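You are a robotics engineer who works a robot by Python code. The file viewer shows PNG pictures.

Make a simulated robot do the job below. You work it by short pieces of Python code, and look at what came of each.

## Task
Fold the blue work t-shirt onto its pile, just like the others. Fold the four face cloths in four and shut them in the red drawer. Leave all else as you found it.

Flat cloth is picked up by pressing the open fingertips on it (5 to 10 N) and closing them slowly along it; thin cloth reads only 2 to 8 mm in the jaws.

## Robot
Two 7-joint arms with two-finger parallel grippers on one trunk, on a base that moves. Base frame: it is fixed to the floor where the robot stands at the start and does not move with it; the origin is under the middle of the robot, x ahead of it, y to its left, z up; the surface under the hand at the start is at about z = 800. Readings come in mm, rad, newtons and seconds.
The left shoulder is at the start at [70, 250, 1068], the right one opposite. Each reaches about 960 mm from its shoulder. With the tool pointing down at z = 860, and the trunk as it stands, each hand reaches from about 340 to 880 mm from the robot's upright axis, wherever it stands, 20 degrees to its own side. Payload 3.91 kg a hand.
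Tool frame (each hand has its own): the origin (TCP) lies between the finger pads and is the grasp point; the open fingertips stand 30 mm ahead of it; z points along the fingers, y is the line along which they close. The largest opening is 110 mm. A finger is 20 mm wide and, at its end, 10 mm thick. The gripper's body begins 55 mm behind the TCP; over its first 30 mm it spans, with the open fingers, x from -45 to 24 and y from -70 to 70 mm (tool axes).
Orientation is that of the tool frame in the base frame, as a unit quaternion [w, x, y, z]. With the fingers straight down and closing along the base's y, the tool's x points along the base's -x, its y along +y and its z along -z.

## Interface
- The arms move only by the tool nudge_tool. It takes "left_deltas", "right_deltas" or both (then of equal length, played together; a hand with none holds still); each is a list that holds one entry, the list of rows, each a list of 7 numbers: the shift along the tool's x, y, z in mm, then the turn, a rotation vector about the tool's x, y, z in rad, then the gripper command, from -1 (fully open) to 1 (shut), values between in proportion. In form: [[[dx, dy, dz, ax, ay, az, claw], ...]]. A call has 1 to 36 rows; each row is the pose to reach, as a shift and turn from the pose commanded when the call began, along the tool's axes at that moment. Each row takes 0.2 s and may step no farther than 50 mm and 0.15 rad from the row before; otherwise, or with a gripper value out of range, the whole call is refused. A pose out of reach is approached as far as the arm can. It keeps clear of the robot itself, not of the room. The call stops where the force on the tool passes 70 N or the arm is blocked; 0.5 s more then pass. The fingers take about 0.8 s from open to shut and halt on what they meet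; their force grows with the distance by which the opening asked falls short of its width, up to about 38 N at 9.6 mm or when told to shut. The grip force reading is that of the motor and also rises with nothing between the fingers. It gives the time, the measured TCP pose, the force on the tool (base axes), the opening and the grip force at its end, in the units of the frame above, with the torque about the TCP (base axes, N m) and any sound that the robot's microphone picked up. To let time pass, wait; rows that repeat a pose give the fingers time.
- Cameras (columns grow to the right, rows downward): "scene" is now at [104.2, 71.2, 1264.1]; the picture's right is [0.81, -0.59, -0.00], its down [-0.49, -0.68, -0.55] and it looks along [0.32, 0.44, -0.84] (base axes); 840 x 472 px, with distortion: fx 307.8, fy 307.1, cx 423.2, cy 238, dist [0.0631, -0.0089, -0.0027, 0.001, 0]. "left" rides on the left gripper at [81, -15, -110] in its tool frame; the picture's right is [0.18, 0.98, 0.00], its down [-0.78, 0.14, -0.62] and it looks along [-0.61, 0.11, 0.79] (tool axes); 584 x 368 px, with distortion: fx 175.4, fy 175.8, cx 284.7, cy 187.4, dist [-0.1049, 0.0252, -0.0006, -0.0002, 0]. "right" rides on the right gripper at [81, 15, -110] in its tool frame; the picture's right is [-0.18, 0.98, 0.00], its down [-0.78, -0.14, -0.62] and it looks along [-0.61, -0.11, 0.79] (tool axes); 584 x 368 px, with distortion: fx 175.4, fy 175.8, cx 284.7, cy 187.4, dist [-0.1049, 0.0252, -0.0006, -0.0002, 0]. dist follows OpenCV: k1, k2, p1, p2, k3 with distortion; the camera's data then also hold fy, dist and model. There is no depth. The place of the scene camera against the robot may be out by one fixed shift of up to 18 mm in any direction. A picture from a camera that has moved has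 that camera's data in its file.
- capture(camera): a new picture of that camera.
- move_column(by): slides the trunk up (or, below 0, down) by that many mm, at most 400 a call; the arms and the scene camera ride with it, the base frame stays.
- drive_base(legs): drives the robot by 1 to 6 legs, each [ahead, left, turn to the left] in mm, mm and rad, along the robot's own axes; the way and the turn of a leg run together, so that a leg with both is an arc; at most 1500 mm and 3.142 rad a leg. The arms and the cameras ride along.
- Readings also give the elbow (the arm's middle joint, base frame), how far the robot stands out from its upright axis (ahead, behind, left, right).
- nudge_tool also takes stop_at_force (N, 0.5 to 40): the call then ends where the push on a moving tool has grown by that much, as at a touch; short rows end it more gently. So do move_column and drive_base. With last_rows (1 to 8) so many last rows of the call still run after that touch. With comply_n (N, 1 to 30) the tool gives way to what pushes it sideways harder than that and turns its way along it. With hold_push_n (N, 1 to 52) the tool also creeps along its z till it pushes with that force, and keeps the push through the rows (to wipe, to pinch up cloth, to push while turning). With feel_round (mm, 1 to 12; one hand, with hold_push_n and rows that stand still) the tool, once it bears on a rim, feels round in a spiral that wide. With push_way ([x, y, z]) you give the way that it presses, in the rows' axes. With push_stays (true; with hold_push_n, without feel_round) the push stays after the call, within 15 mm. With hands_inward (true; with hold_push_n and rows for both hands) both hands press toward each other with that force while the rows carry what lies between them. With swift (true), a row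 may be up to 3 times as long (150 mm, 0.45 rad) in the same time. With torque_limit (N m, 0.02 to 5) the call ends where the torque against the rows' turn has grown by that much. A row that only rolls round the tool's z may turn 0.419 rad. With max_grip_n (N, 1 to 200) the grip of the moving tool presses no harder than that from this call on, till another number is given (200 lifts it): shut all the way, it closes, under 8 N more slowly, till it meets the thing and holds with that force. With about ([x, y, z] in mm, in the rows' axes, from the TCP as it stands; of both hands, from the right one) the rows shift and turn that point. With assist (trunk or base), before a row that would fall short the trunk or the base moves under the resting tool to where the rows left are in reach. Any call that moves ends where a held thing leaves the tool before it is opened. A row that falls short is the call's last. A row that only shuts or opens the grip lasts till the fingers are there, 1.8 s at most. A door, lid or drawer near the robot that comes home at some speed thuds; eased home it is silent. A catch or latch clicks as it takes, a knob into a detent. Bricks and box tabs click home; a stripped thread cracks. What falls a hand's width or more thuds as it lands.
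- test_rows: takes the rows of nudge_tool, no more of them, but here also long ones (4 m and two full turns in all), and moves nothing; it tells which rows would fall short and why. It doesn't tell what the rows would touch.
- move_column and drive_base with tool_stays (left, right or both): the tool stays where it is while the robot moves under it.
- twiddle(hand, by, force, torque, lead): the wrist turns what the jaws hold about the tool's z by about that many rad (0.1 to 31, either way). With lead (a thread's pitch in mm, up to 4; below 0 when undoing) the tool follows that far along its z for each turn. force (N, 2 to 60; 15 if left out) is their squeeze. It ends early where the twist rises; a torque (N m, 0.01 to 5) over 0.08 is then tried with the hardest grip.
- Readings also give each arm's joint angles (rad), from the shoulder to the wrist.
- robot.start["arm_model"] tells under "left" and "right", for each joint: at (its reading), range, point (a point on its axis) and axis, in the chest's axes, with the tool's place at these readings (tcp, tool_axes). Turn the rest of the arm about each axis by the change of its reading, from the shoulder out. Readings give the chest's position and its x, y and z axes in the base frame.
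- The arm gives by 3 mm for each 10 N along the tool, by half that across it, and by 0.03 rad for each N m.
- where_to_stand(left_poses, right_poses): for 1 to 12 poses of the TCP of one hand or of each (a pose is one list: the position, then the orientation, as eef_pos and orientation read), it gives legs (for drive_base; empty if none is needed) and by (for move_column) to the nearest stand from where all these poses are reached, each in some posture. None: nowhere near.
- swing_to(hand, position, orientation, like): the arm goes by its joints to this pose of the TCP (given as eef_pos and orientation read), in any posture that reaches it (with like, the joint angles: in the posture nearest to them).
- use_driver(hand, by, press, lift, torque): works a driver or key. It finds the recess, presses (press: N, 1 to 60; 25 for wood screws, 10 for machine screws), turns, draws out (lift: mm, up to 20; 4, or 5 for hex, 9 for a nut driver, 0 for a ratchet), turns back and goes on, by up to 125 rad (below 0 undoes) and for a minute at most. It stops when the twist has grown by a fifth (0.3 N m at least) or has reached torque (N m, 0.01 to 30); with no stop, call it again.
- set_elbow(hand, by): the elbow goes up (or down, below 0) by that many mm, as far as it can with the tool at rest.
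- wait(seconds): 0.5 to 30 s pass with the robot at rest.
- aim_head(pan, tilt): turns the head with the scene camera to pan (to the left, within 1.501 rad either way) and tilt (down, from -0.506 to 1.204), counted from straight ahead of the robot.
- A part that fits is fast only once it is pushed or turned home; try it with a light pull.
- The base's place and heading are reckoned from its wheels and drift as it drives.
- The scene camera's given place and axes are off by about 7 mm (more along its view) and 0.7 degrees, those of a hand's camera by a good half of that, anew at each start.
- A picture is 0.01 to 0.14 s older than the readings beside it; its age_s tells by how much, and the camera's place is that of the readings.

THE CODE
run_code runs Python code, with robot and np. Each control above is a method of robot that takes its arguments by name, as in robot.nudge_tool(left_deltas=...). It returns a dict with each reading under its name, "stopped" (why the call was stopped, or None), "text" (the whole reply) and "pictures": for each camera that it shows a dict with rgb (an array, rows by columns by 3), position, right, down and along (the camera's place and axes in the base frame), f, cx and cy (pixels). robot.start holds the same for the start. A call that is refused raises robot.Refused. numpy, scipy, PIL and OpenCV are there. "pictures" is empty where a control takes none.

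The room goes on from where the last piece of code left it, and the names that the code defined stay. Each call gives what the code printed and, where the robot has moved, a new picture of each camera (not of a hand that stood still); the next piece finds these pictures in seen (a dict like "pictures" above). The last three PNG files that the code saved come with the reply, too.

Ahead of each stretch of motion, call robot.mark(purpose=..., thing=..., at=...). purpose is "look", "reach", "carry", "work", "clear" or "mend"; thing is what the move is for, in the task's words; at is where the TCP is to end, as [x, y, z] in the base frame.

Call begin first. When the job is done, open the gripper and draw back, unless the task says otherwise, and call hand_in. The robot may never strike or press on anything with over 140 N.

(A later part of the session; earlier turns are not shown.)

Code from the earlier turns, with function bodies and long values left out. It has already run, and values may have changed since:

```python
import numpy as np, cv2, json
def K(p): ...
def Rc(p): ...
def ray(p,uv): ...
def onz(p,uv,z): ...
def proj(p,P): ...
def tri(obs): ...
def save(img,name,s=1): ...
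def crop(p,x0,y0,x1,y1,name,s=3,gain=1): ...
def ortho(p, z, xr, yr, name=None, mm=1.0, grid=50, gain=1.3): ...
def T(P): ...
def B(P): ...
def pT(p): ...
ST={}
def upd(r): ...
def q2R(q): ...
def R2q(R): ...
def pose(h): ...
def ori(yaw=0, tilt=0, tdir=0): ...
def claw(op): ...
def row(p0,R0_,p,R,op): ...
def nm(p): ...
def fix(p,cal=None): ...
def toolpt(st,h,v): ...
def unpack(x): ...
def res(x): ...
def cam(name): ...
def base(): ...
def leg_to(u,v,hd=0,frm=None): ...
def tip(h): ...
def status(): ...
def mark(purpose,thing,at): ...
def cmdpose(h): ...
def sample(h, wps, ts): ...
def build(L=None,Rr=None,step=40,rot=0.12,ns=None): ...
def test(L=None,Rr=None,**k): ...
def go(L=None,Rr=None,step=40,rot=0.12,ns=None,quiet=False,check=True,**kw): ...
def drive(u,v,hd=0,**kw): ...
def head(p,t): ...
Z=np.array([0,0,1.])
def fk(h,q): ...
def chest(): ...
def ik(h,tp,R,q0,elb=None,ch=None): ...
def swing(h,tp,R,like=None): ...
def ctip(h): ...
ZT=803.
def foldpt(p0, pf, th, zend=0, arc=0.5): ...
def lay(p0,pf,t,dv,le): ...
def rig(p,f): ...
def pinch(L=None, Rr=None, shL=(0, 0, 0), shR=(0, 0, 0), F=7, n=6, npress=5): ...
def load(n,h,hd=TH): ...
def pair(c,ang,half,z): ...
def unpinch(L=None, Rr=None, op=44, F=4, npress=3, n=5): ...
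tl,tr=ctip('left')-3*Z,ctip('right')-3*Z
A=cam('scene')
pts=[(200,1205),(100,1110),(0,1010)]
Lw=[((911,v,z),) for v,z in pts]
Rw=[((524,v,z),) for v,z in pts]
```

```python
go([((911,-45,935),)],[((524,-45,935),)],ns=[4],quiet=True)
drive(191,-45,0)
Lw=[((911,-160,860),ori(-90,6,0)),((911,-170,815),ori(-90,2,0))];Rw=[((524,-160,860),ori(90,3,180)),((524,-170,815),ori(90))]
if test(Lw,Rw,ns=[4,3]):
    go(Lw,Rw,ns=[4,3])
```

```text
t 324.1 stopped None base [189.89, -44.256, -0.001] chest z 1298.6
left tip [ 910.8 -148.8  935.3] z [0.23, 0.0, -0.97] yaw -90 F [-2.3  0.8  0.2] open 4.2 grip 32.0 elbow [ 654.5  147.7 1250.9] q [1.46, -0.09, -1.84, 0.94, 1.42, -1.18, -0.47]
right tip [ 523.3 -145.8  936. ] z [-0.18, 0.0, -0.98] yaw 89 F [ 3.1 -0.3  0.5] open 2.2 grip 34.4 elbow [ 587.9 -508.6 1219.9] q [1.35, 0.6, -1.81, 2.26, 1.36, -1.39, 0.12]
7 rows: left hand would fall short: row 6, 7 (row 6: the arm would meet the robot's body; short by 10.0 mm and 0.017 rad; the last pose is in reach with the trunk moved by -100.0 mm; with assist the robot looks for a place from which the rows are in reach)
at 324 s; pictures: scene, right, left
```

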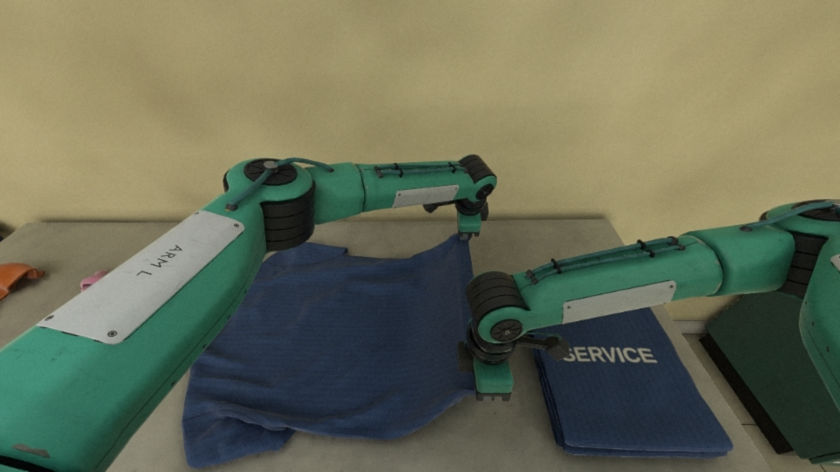

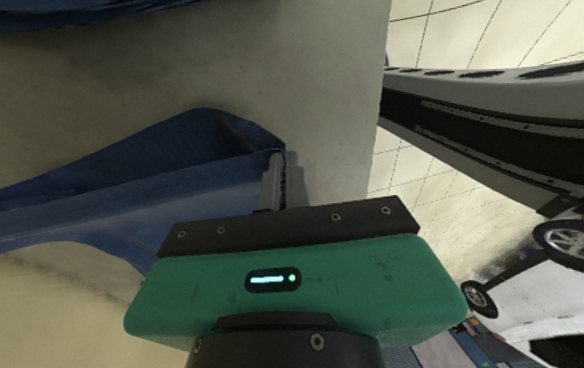

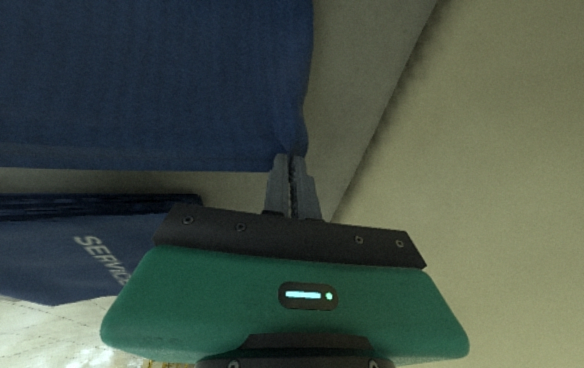

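```python
upd(robot.move_column(by=-55))
Lw=[((911,-172,850),ori(-90,6,0)),((911,-185,813),ori(-90,1,0))];Rw=[((522,-172,850),ori(90,3,180)),((522,-185,813),ori(90))]
go(Lw,Rw,ns=[3,3],quiet=True)
unpinch((14,0,0),(-16,0,0),op=44,npress=4)
tl,tr=ctip('left'),ctip('right')
go([(tl+60*Z,),((880,250,950),ori(-40))],[(tr+60*Z,),((500,-330,960),ori(45))],ns=[2,12])
A=cam('scene');ortho(A,ZT+4,(380,1150),(-300,700),'o1.png',mm=.75,gain=2)
```

```text
Traceback (most recent call last):
  File "code82", line 4, in <module>
    go(Lw,Rw,ns=[3,3],quiet=True)
    ~~^^^^^^^^^^^^^^^^^^^^^^^^^^^
  File "code13", line 71, in go
    if 'fall short' in t: raise Exception(t)
                          ^^^^^^^^^^^^^^^^^^
Exception: left hand would fall short: row 6 (row 6: joint 2 at its end (1 is at the shoulder); short by 16.0 mm and 0.035 rad; the last pose is in reach with the trunk moved by -50.0 mm; with assist the robot looks for a place from which the rows are in reach)
at 326 s; pictures: scene, right, left
```

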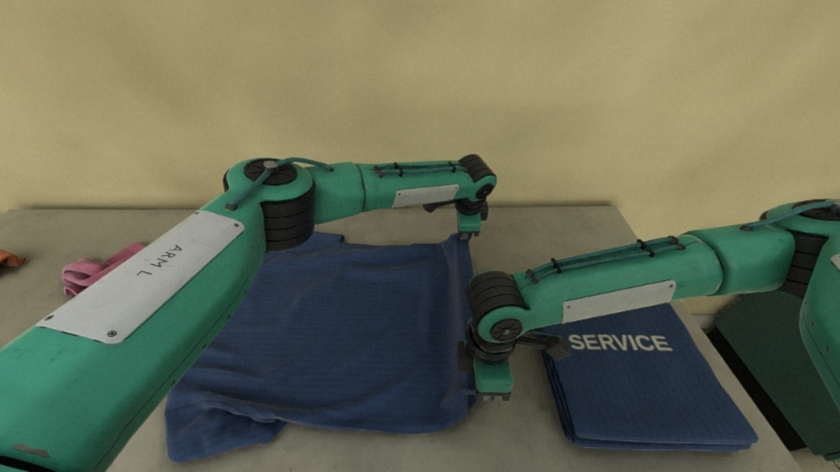

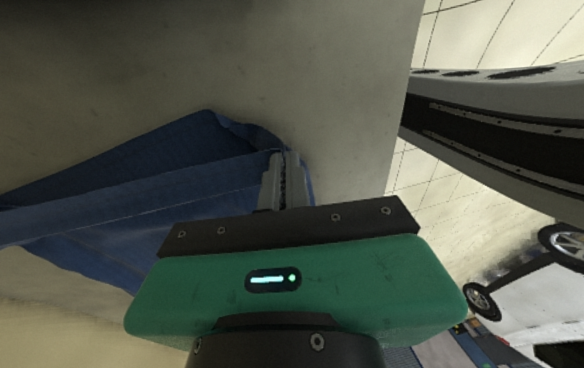

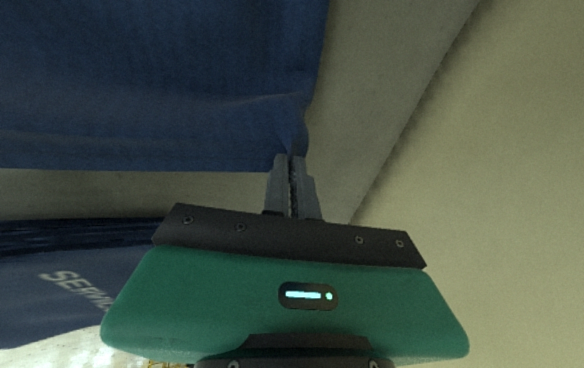

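```python
drive(200,-90,0)
Lw=[((914,-195,813),ori(-90,2,0))];Rw=[((525,-195,813),ori(90))]
go(Lw,Rw,ns=[5],quiet=True)
unpinch((14,0,0),(-16,0,0),op=44,npress=4)
tl,tr=ctip('left'),ctip('right')
go([(tl+60*Z,),((880,250,950),ori(-40))],[(tr+70*Z,),((520,-350,960),ori(45))],ns=[2,12])
A=cam('scene');ortho(A,ZT+4,(380,1150),(-300,700),'o1.png',mm=.75,gain=2)
```

```text
t 328.0 stopped None base [199.028, -89.862, -0.006] chest z 1243.4
left tip [ 919.5 -195.8  880.5] z [0.23, 0.0, -0.97] yaw -90 F [-1.9  0.4  0.3] open 3.9 grip 31.7 elbow [ 663.9  100.6 1196. ] q [1.46, -0.09, -1.84, 0.93, 1.42, -1.18, -0.47]
right tip [ 532.7 -193.1  881.4] z [-0.17, 0.0, -0.98] yaw 89 F [ 2.9 -0.5  0.7] open 2.2 grip 34.6 elbow [ 597.2 -555.9 1165. ] q [1.35, 0.6, -1.81, 2.26, 1.37, -1.39, 0.12]
t 332.6 stopped None base [199.067, -89.77, -0.006] chest z 1243.2
left tip [ 929.8 -195.4  808. ] z [0.03, -0.0, -1.0] yaw -90 F [-0.4  0.9  2.8] open 43.7 grip 0.0 elbow [ 623.6    4.7 1134. ] q [1.28, -0.34, -1.74, 0.28, 1.54, -1.26, -0.92]
right tip [ 508.9 -195.2  807.6] z [0.0, 0.0, -1.0] yaw 90 F [ 1.4 -0.4  0.9] open 43.7 grip 0.3 elbow [ 586.3 -545.9 1112.1] q [1.2, 0.57, -1.95, 2.3, 0.94, -1.38, 0.27]
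["left joints allow a turn about the tool's z of: [2.094, -3.84]", "right joints allow a turn about the tool's z of: [3.316, -3.665]"]
Traceback (most recent call last):
  File "code83", line 7, in <module>
    go([(tl+60*Z,),((880,250,950),ori(-40))],[(tr+70*Z,),((520,-350,960),ori(45))],ns=[2,12])
    ~~^^^^^^^^^^^^^^^^^^^^^^^^^^^^^^^^^^^^^^^^^^^^^^^^^^^^^^^^^^^^^^^^^^^^^^^^^^^^^^^^^^^^^^^
  File "code13", line 71, in go
    if 'fall short' in t: raise Exception(t)
                          ^^^^^^^^^^^^^^^^^^
Exception: right hand would fall short: row 12, 13, 14, 15, 16, 17, 18, 19 (row 12: joint 4 at its end (1 is at the shoulder); short by 12.0 mm and 0.052 rad; the last pose is in reach with the trunk moved by 100.0 mm; with assist the robot looks for a place from which the rows are in reach)
at 333 s; pictures: scene, right, left
```

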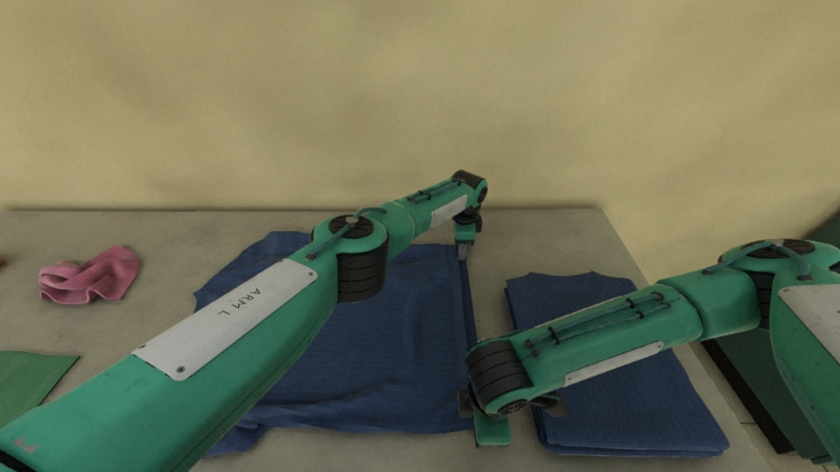

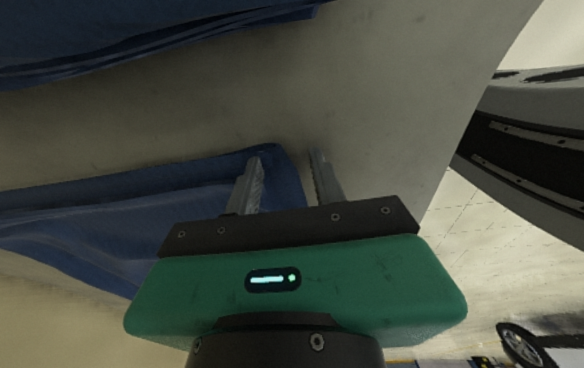

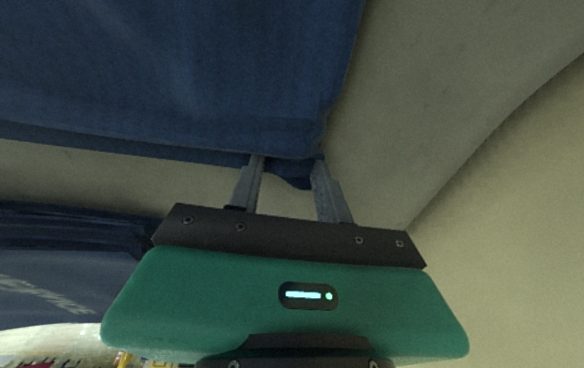

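```python
mark('clear','the re-laid t-shirt',(850,500,950))
go([(tl+60*Z,),((900,300,950),ori(-40))],[(tr+[20,0,70],),((620,-420,950),ori(45))],ns=[2,12],quiet=True)
drive(120,150,0)
A=cam('scene');ortho(A,ZT+4,(330,1150),(-300,700),'o1.png',mm=.75,gain=2)
```

```text
t 340.4 stopped None base [120.399, 150.391, 0.002] chest z 1241.8
left tip [813.1 545.3 948.7] z [0.01, -0.01, -1.0] yaw -39 F [0.2 0.4 0.3] open 43.7 grip 0.1 elbow [ 469.7  684.3 1233.1] q [1.55, 0.84, -1.72, 1.29, 1.6, -1.39, -0.24]
right tip [ 540.5 -174.2  951.4] z [-0.0, -0.0, -1.0] yaw 45 F [ 0.9 -0.2  0.8] open 43.7 grip 0.0 elbow [ 329.3 -475.9 1227.9] q [1.48, 1.26, -1.69, 2.27, 1.41, -1.44, 0.23]
at 340 s; pictures: scene, right, left, o1.png
```

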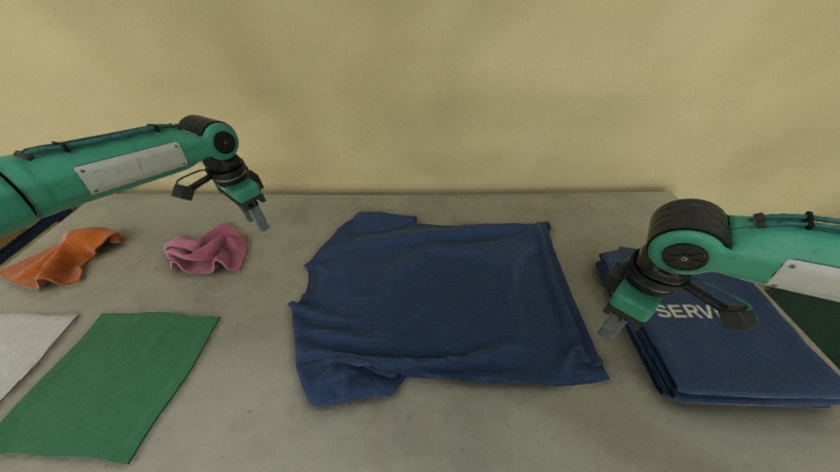

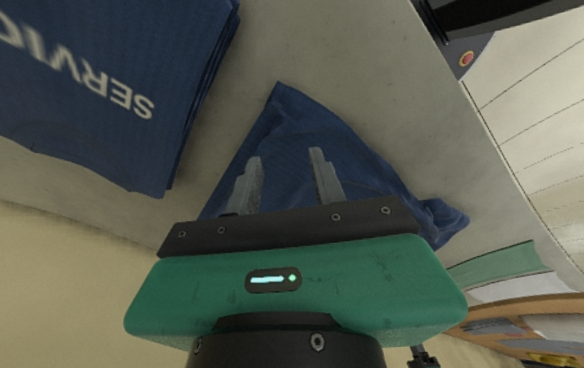

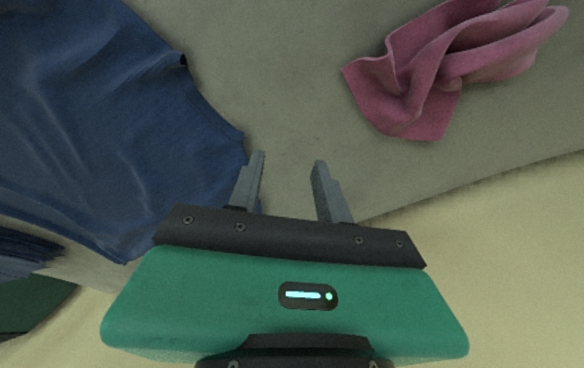

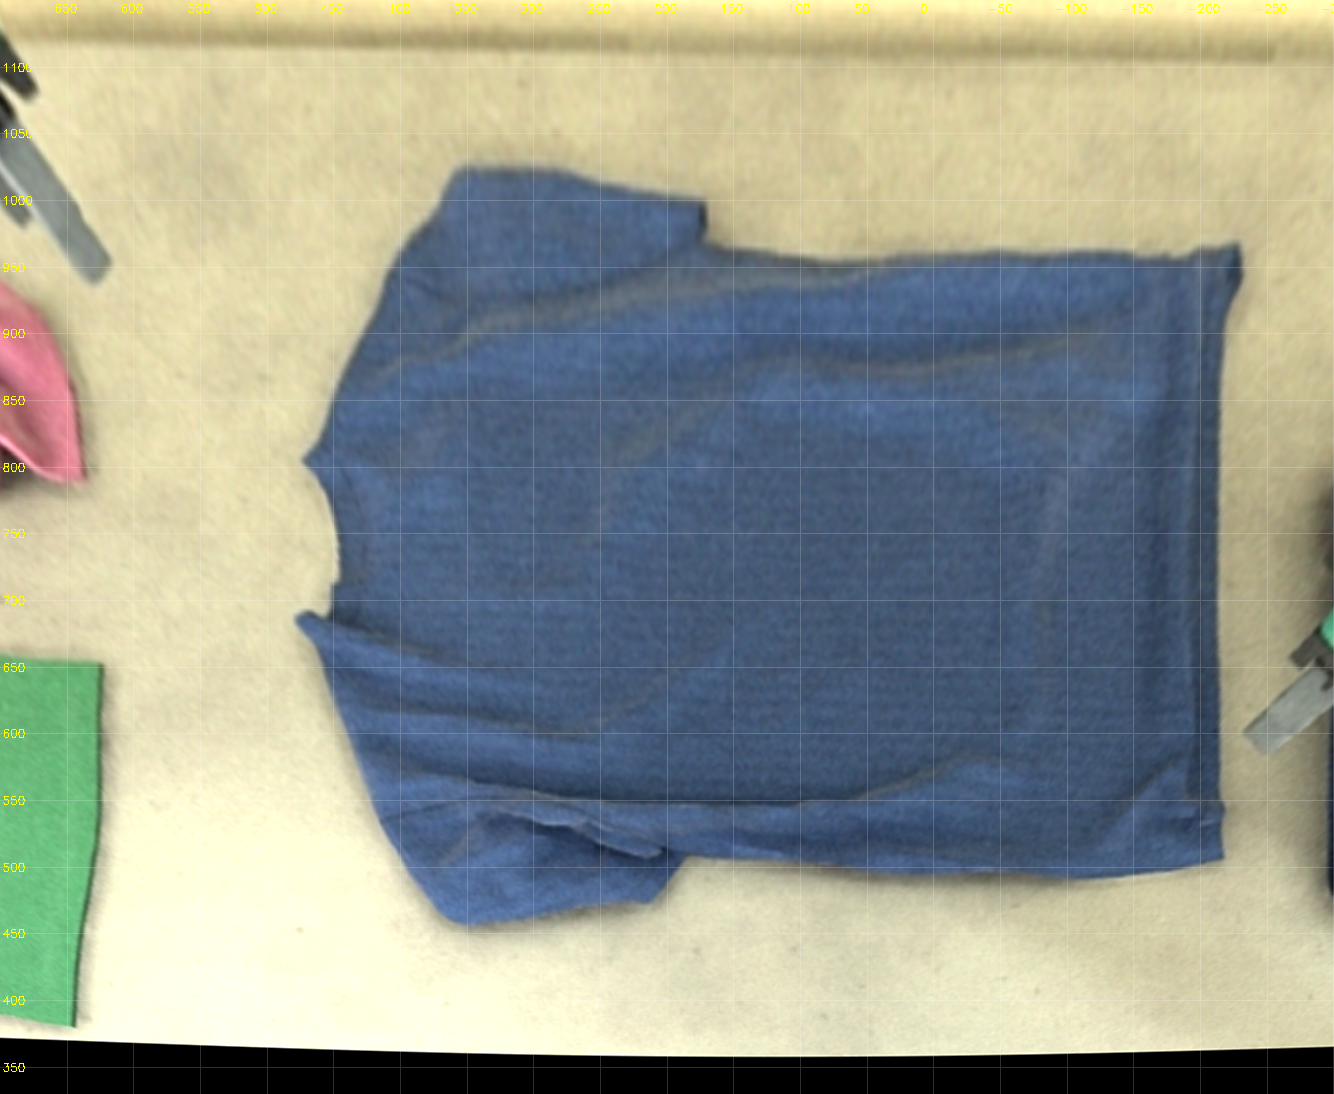

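```python
mark('mend','spread the t-shirt\'s shoulders',(957,280,836))
drive(200,170,0)
pl=np.array([957,280,807.]);pr=np.array([497,285,807.])
Lw=[(pl+[0,20,80],ori(0),100),(pl+14*Z,)];Rw=[(pr+[30,-60,90],ori(0),100),(pr+16*Z,)]
ok=test(Lw+[(pl+[32,85,0],)],Rw+[(pr+[-36,85,0],)],ns=[12,3,3])
if ok:
    go(Lw,Rw,ns=[12,3],quiet=True)
    tl,tr=ctip('left')-5*Z,ctip('right')-5*Z
    go([(tl,),(tl,),(tl+[32,85,0],)],[(tr,),(tr,),(tr+[-36,85,0],)],ns=[1,5,9],hold_push_n=5)
    A=cam('scene');ortho(A,ZT+4,(400,1150),(-300,700),'o1.png',mm=.75,gain=2)
```

```text
t 342.1 stopped None base [198.516, 165.387, -0.007] chest z 1242.0
left tip [893.5 561.6 949.5] z [0.01, -0.0, -1.0] yaw -40 F [-0.1  0.4 -0.1] open 43.7 grip 0.0 elbow [ 550.5  702.7 1233. ] q [1.55, 0.84, -1.72, 1.29, 1.6, -1.39, -0.24]
right tip [ 618.7 -157.2  951.5] z [-0.0, -0.0, -1.0] yaw 45 F [ 0.8 -0.6  0.3] open 43.7 grip 0.0 elbow [ 406.4 -457.3 1227.9] q [1.48, 1.26, -1.69, 2.27, 1.41, -1.44, 0.23]
18 rows: every row is in reach
t 349.7 stopped None base [198.385, 165.333, -0.009] chest z 1241.7
left tip [990.5 365.6 808. ] z [-0.0, 0.0, -1.0] yaw 0 F [-1.7 -0.1  5.6] open 99.7 grip 0.1 elbow [ 651.9  477.5 1140.1] q [1.32, 0.2, -1.68, 0.57, 1.57, -1.27, 0.39]
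right tip [461.4 368.8 805.7] z [-0.0, -0.01, -1.0] yaw 0 F [ 1.5 -1.   5.7] open 99.7 grip 0.1 elbow [ 600.6   27.5 1048.2] q [1.05, -0.23, -1.81, 1.71, 1.06, -1.55, 2.01]
["left joints allow a turn about the tool's z of: [3.316, -2.618]", "right joints allow a turn about the tool's z of: [1.222, -5.061]"]
at 350 s; pictures: scene, right, left, o1.png
```

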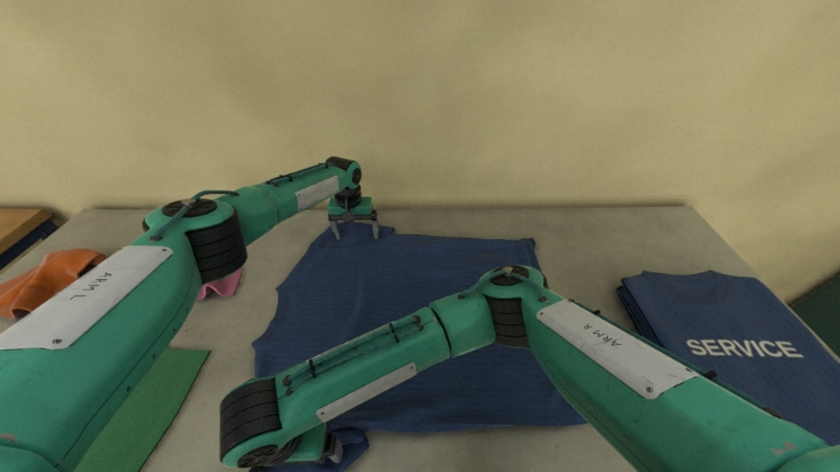

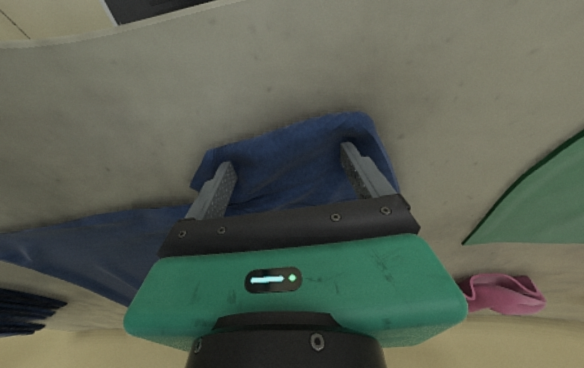

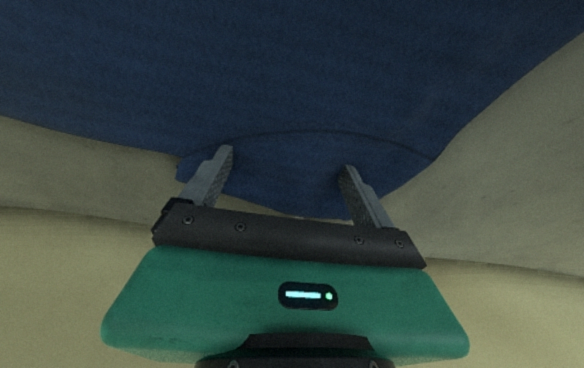

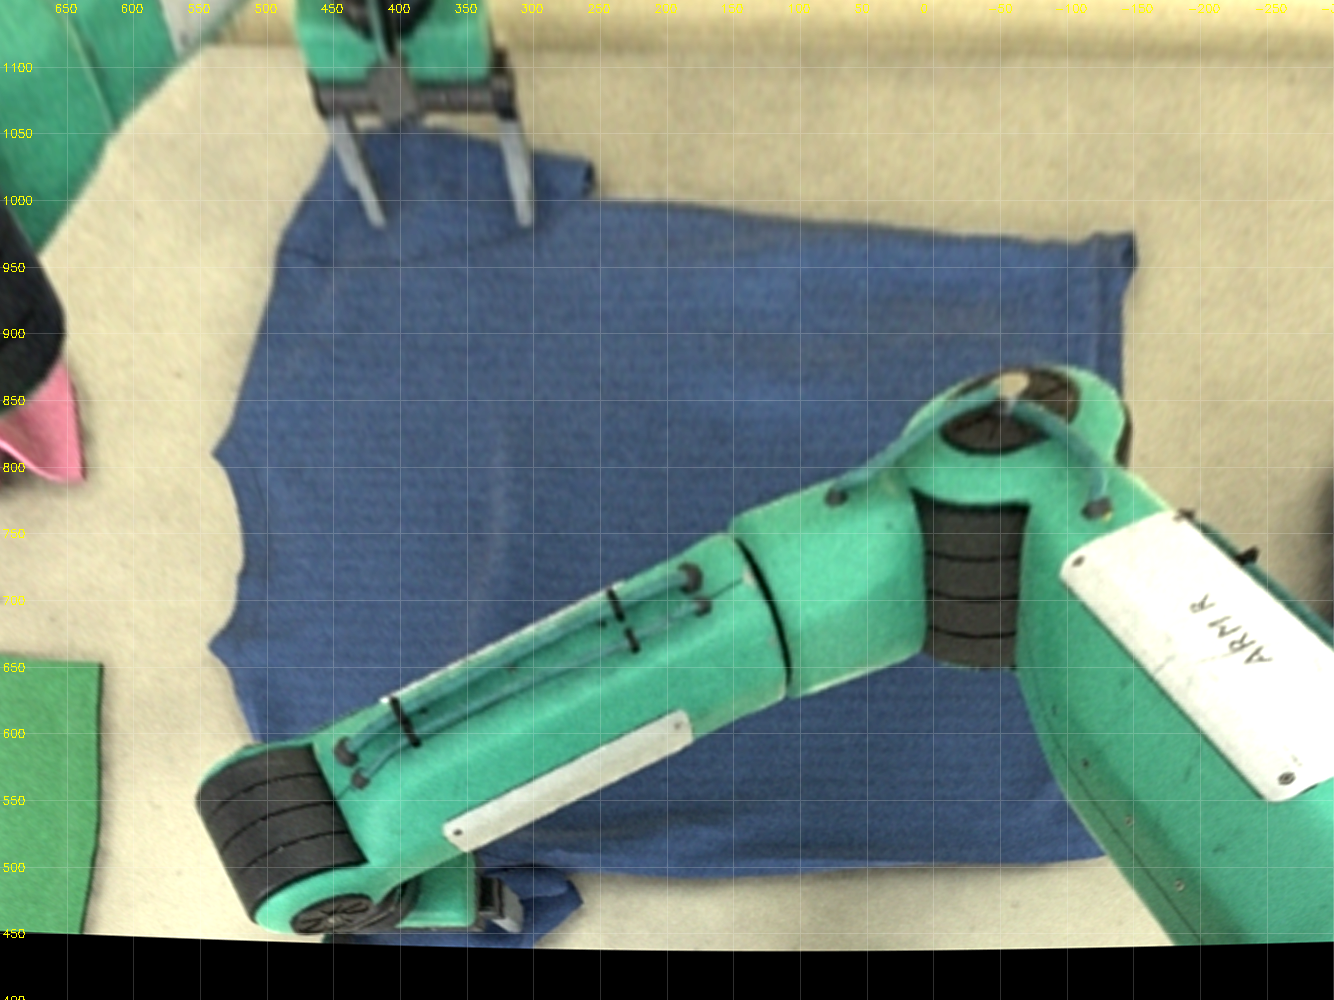

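```python
tl,tr=ctip('left'),ctip('right')
pl=np.array([528,-55,807.]);pr=np.array([945,-60,807.])
mark('mend','spread the t-shirt\'s hem',pr+30*Z)
go([(tl+45*Z,),((900,420,900),),((700,380,900),)],[(tr+45*Z,),((600,120,900),),((900,-50,890),)],ns=[2,8,9],quiet=True)
A=cam('scene');ortho(A,ZT+4,(400,1150),(-300,700),'o1.png',mm=.75,gain=2)
Lw=[(pl+[20,60,70],),(pl+14*Z,)];Rw=[(pr+50*Z,),(pr+14*Z,)]
test(Lw+[(pl+[-25,0,0],)],Rw+[(pr+[25,0,0],)],ns=[10,3,2])
```

```text
16 rows: every row is in reach
at 355 s; pictures: scene, right, left, o1.png
```

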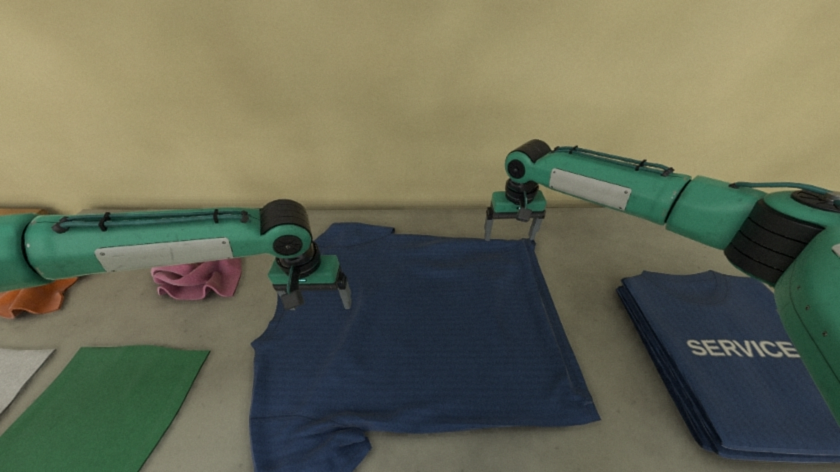

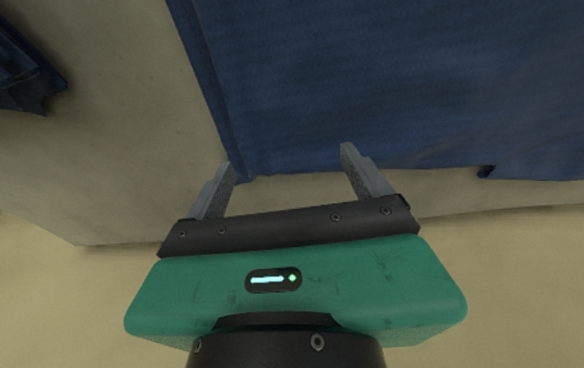

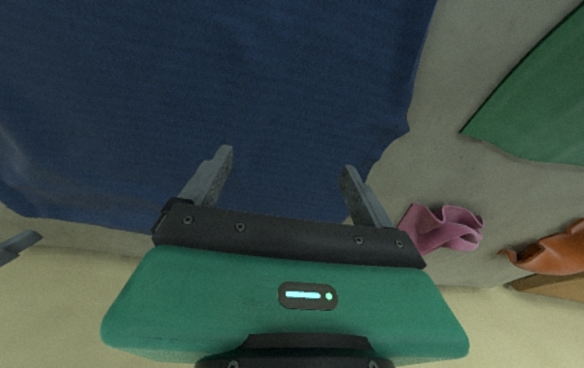

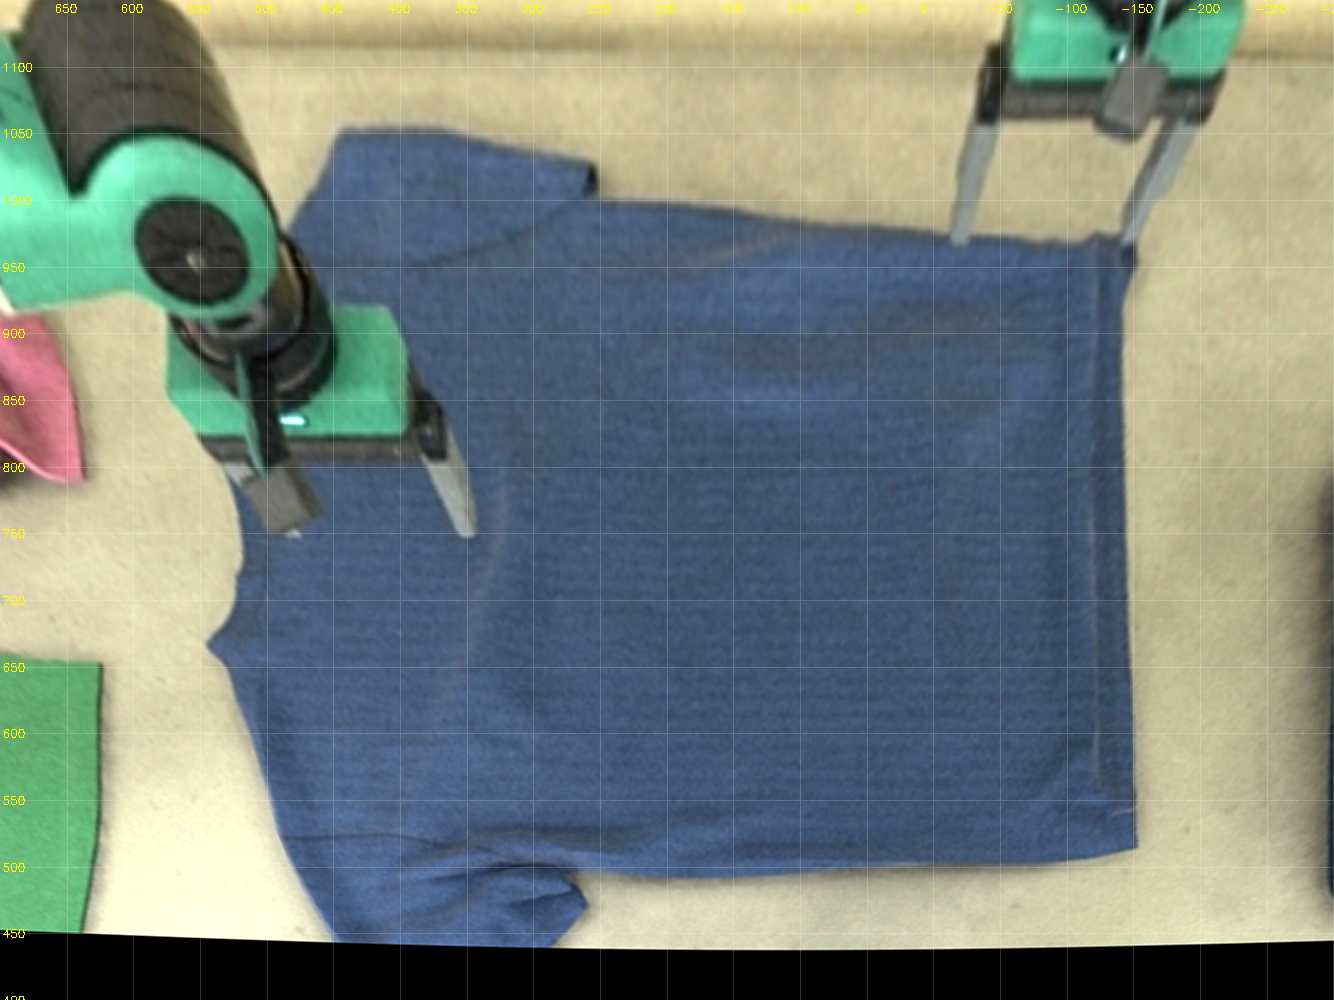

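```python
gL=np.array([1034,398,808.]);gR=np.array([953,-80,807.])
mark('reach','the t-shirt\'s far sleeve and hem corner',gL+30*Z)
drive(248,160,0)
Lw=[(gL+[-20,0,55],ori(0),44),(gL+16*Z,)];Rw=[(gR+45*Z,ori(0),44),(gR+16*Z,)]
if test(Lw,Rw,ns=[8,3]):
    go(Lw,Rw,ns=[8,3])
    a=cam('left');b=cam('right')
    i1=ortho(a,ZT+4,(880,1130),(270,520),mm=.5,gain=1.8);i2=ortho(b,ZT+4,(800,1050),(-210,40),mm=.5,gain=1.8)
    save(np.hstack([i1,i2]),'o2.png')
```

```text
t 357.0 stopped None base [249.858, 161.591, 0.001] chest z 1241.7
left tip [746.1 378.8 899.8] z [-0.0, 0.0, -1.0] yaw 1 F [-0.3  0.5 -0.1] open 99.7 grip 0.0 elbow [ 589.1  704.6 1207.3] q [1.46, 0.86, -1.77, 2.02, 1.37, -1.35, 1.2]
right tip [949.4 -50.8 889.2] z [-0.0, -0.0, -1.0] yaw 1 F [ 0.6 -0.3  0.4] open 99.7 grip 0.0 elbow [ 660.9 -281.1 1167.9] q [1.36, 0.56, -1.55, 1.28, 1.42, -1.43, 0.72]
12 rows: every row is in reach
t 360.0 stopped None base [249.674, 161.669, 0.001] chest z 1242.2
left tip [1034.8  397.6  823.2] z [-0.0, -0.0, -1.0] yaw 0 F [-0.3  0.6  0.2] open 43.7 grip 0.1 elbow [ 693.1  515.7 1148. ] q [1.33, 0.3, -1.65, 0.68, 1.54, -1.29, 0.39]
right tip [953.6 -80.2 822.4] z [-0.0, 0.0, -1.0] yaw 0 F [ 0.7 -0.3  0.4] open 43.7 grip 0.1 elbow [ 651.8 -281.6 1135.8] q [1.26, 0.56, -1.56, 1.19, 1.38, -1.33, 0.65]
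["left joints allow a turn about the tool's z of: [3.316, -2.618]", "right joints allow a turn about the tool's z of: [2.443, -3.665]"]
at 360 s; pictures: scene, right, left, o2.png
```

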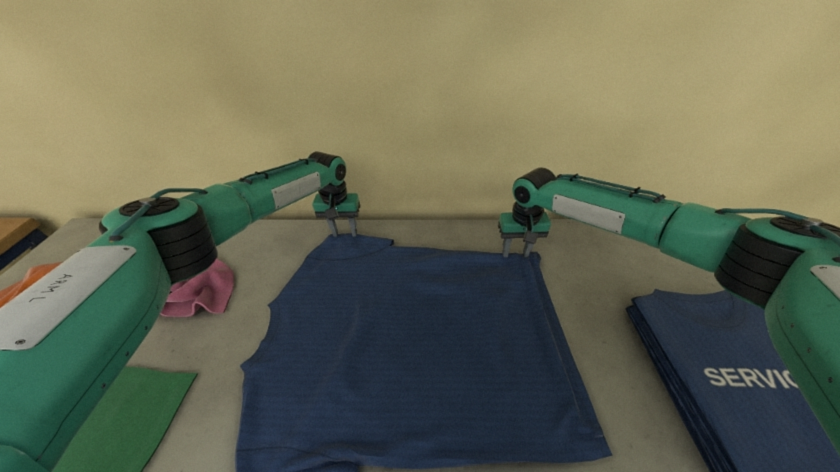

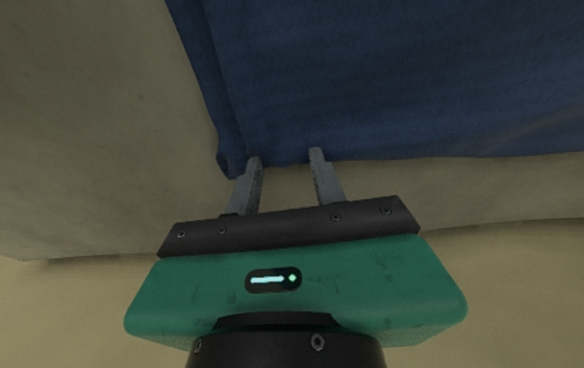

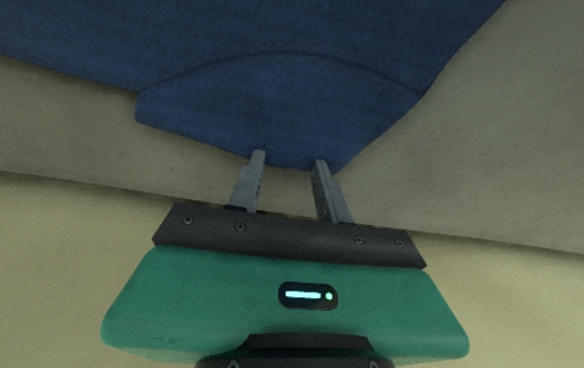

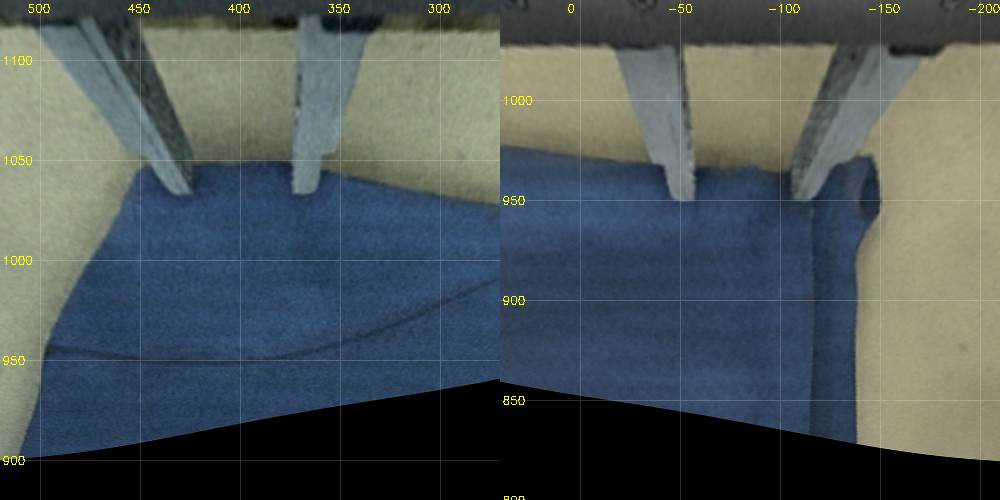

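```python
go([((1032,402,816),)],[((950,-88,815),)],ns=[2],quiet=True)
mark('work','fold the t-shirt\'s far side in',(750,405,850))
pinch(True,True,(0,-5,0),(0,15,0),F=7,npress=5,n=7)
le=[5,14,22,32,39,41]
Lw=[(p,ori(0,l,0)) for p,l in zip([(1002,398,848),(938,400,896),(874,402,922),(826,403,890),(785,404,852),(764,404,828)],le)]
Rw=[(p,ori(0,l,0)) for p,l in zip([(936,-76,830),(906,-80,854),(872,-83,868),(850,-86,854),(834,-88,838),(826,-90,826)],le)]
if min(ST['left_opening'],ST['right_opening'])>1.5 and test(Lw,Rw,ns=[3,3,3,3,3,2]):
    go(Lw,Rw,ns=[3,3,3,3,3,2])
    A=cam('scene');ortho(A,ZT+8,(480,1100),(-300,700),'o1.png',mm=.75,gain=2)
```

```text
t 369.0 stopped None base [249.674, 161.669, 0.001] chest z 1242.3
left tip [1033.2  396.7  808.8] z [0.0, 0.0, -1.0] yaw 0 F [-0.7  1.4  7.3] open 3.9 grip 35.6 elbow [ 691.7  507.4 1138.8] q [1.3, 0.29, -1.64, 0.65, 1.52, -1.28, 0.38]
right tip [950.1 -73.2 810. ] z [0.0, 0.0, -1.0] yaw 0 F [ 1.5 -0.8  6.4] open 8.1 grip 6.0 elbow [ 651.7 -277.2 1127. ] q [1.24, 0.55, -1.55, 1.18, 1.36, -1.32, 0.65]
["left joints allow a turn about the tool's z of: [3.316, -2.618]", "right joints allow a turn about the tool's z of: [2.443, -3.665]"]
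17 rows: every row is in reach
t 372.9 stopped None base [249.766, 161.63, 0.001] chest z 1242.4
left tip [762.5 404.  828.2] z [0.66, -0.01, -0.76] yaw -0 F [ 0.6 -1.9  1.3] open 3.9 grip 35.3 elbow [ 523.7  737.7 1133. ] q [1.11, 0.99, -1.84, 2.2, 0.18, -1.16, 1.65]
right tip [825.2 -88.  825.6] z [0.65, 0.0, -0.76] yaw 0 F [-0.3  2.6  1. ] open 3.4 grip 31.5 elbow [ 525.5 -404.4 1114.1] q [1.02, 0.97, -1.64, 2.04, 0.28, -1.08, 1.48]
["left joints allow a turn about the tool's z of: [5.061, -3.142]", "right joints allow a turn about the tool's z of: [3.142, -5.061]"]
at 373 s; pictures: scene, right, left, o1.png
```

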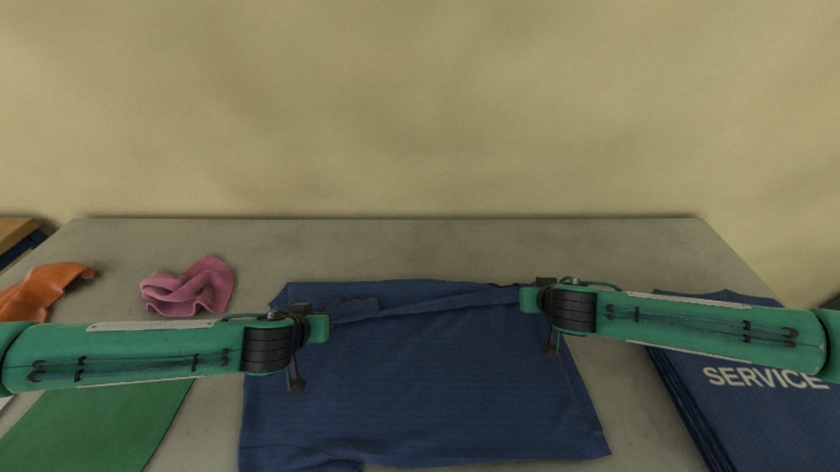

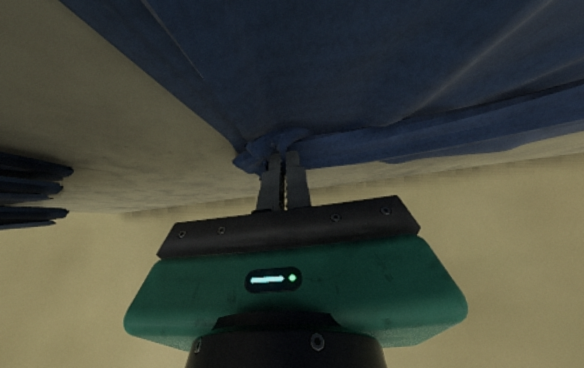

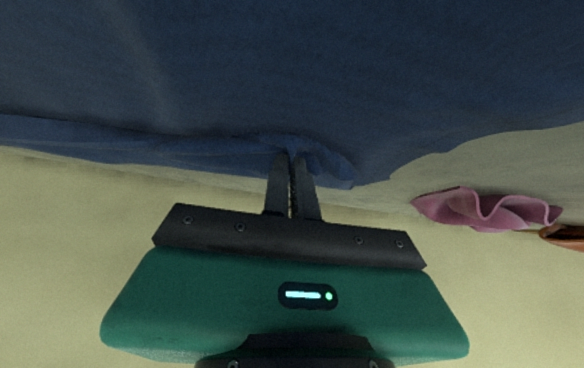

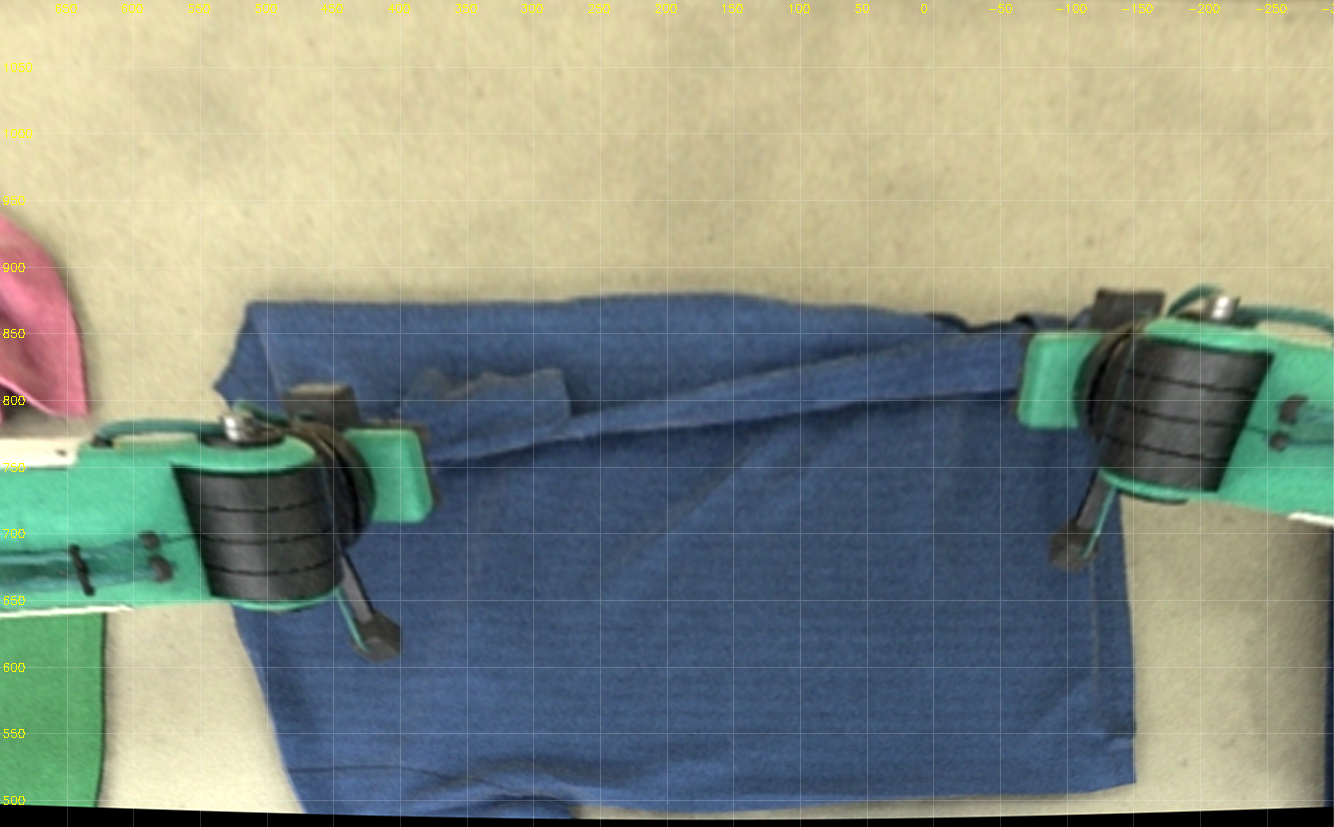

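```python
mark('clear','the t-shirt\'s far side',(620,410,930))
Lw=[((757,403,827),None,8),((745,404,827),ori(0,38,0),46),((725,408,862),ori(0,22,0),46),((650,420,920),ori(0),46)]
Rw=[((820,-88,824),None,8),((806,-98,824),ori(0,38,0),46),((780,-100,862),ori(0,22,0),46),((680,-100,920),ori(0),46)]
go(Lw,Rw,ns=[1,3,3,4],quiet=True)
drive(115,150,0)
A=cam('scene');ortho(A,ZT+6,(350,1000),(-300,700),'o1.png',mm=.75,gain=2)
a=cam('left');b=cam('right')
i1=ortho(a,ZT+4,(370,670),(220,520),mm=.5,gain=1.8);i2=ortho(b,ZT+4,(420,720),(-210,90),mm=.5,gain=1.8)
save(np.hstack([i1,i2]),'o2.png')
```

```text
t 377.9 stopped None base [111.012, 152.06, 0.005] chest z 1241.8
left tip [515.2 409.  919.2] z [-0.0, 0.0, -1.0] yaw 0 F [-0.3  0.6  0.2] open 45.9 grip 0.0 elbow [ 379.7  748.4 1207.1] q [1.41, 1.09, -1.73, 2.32, 1.31, -1.41, 1.25]
right tip [ 545.9 -110.6  918.4] z [0.0, -0.0, -1.0] yaw -0 F [ 0.9 -0.5  0.2] open 45.6 grip 0.0 elbow [ 381.8 -441.6 1184.1] q [1.28, 1.08, -1.56, 2.24, 1.31, -1.47, 1.18]
at 378 s; pictures: scene, right, left, o1.png, o2.png
```

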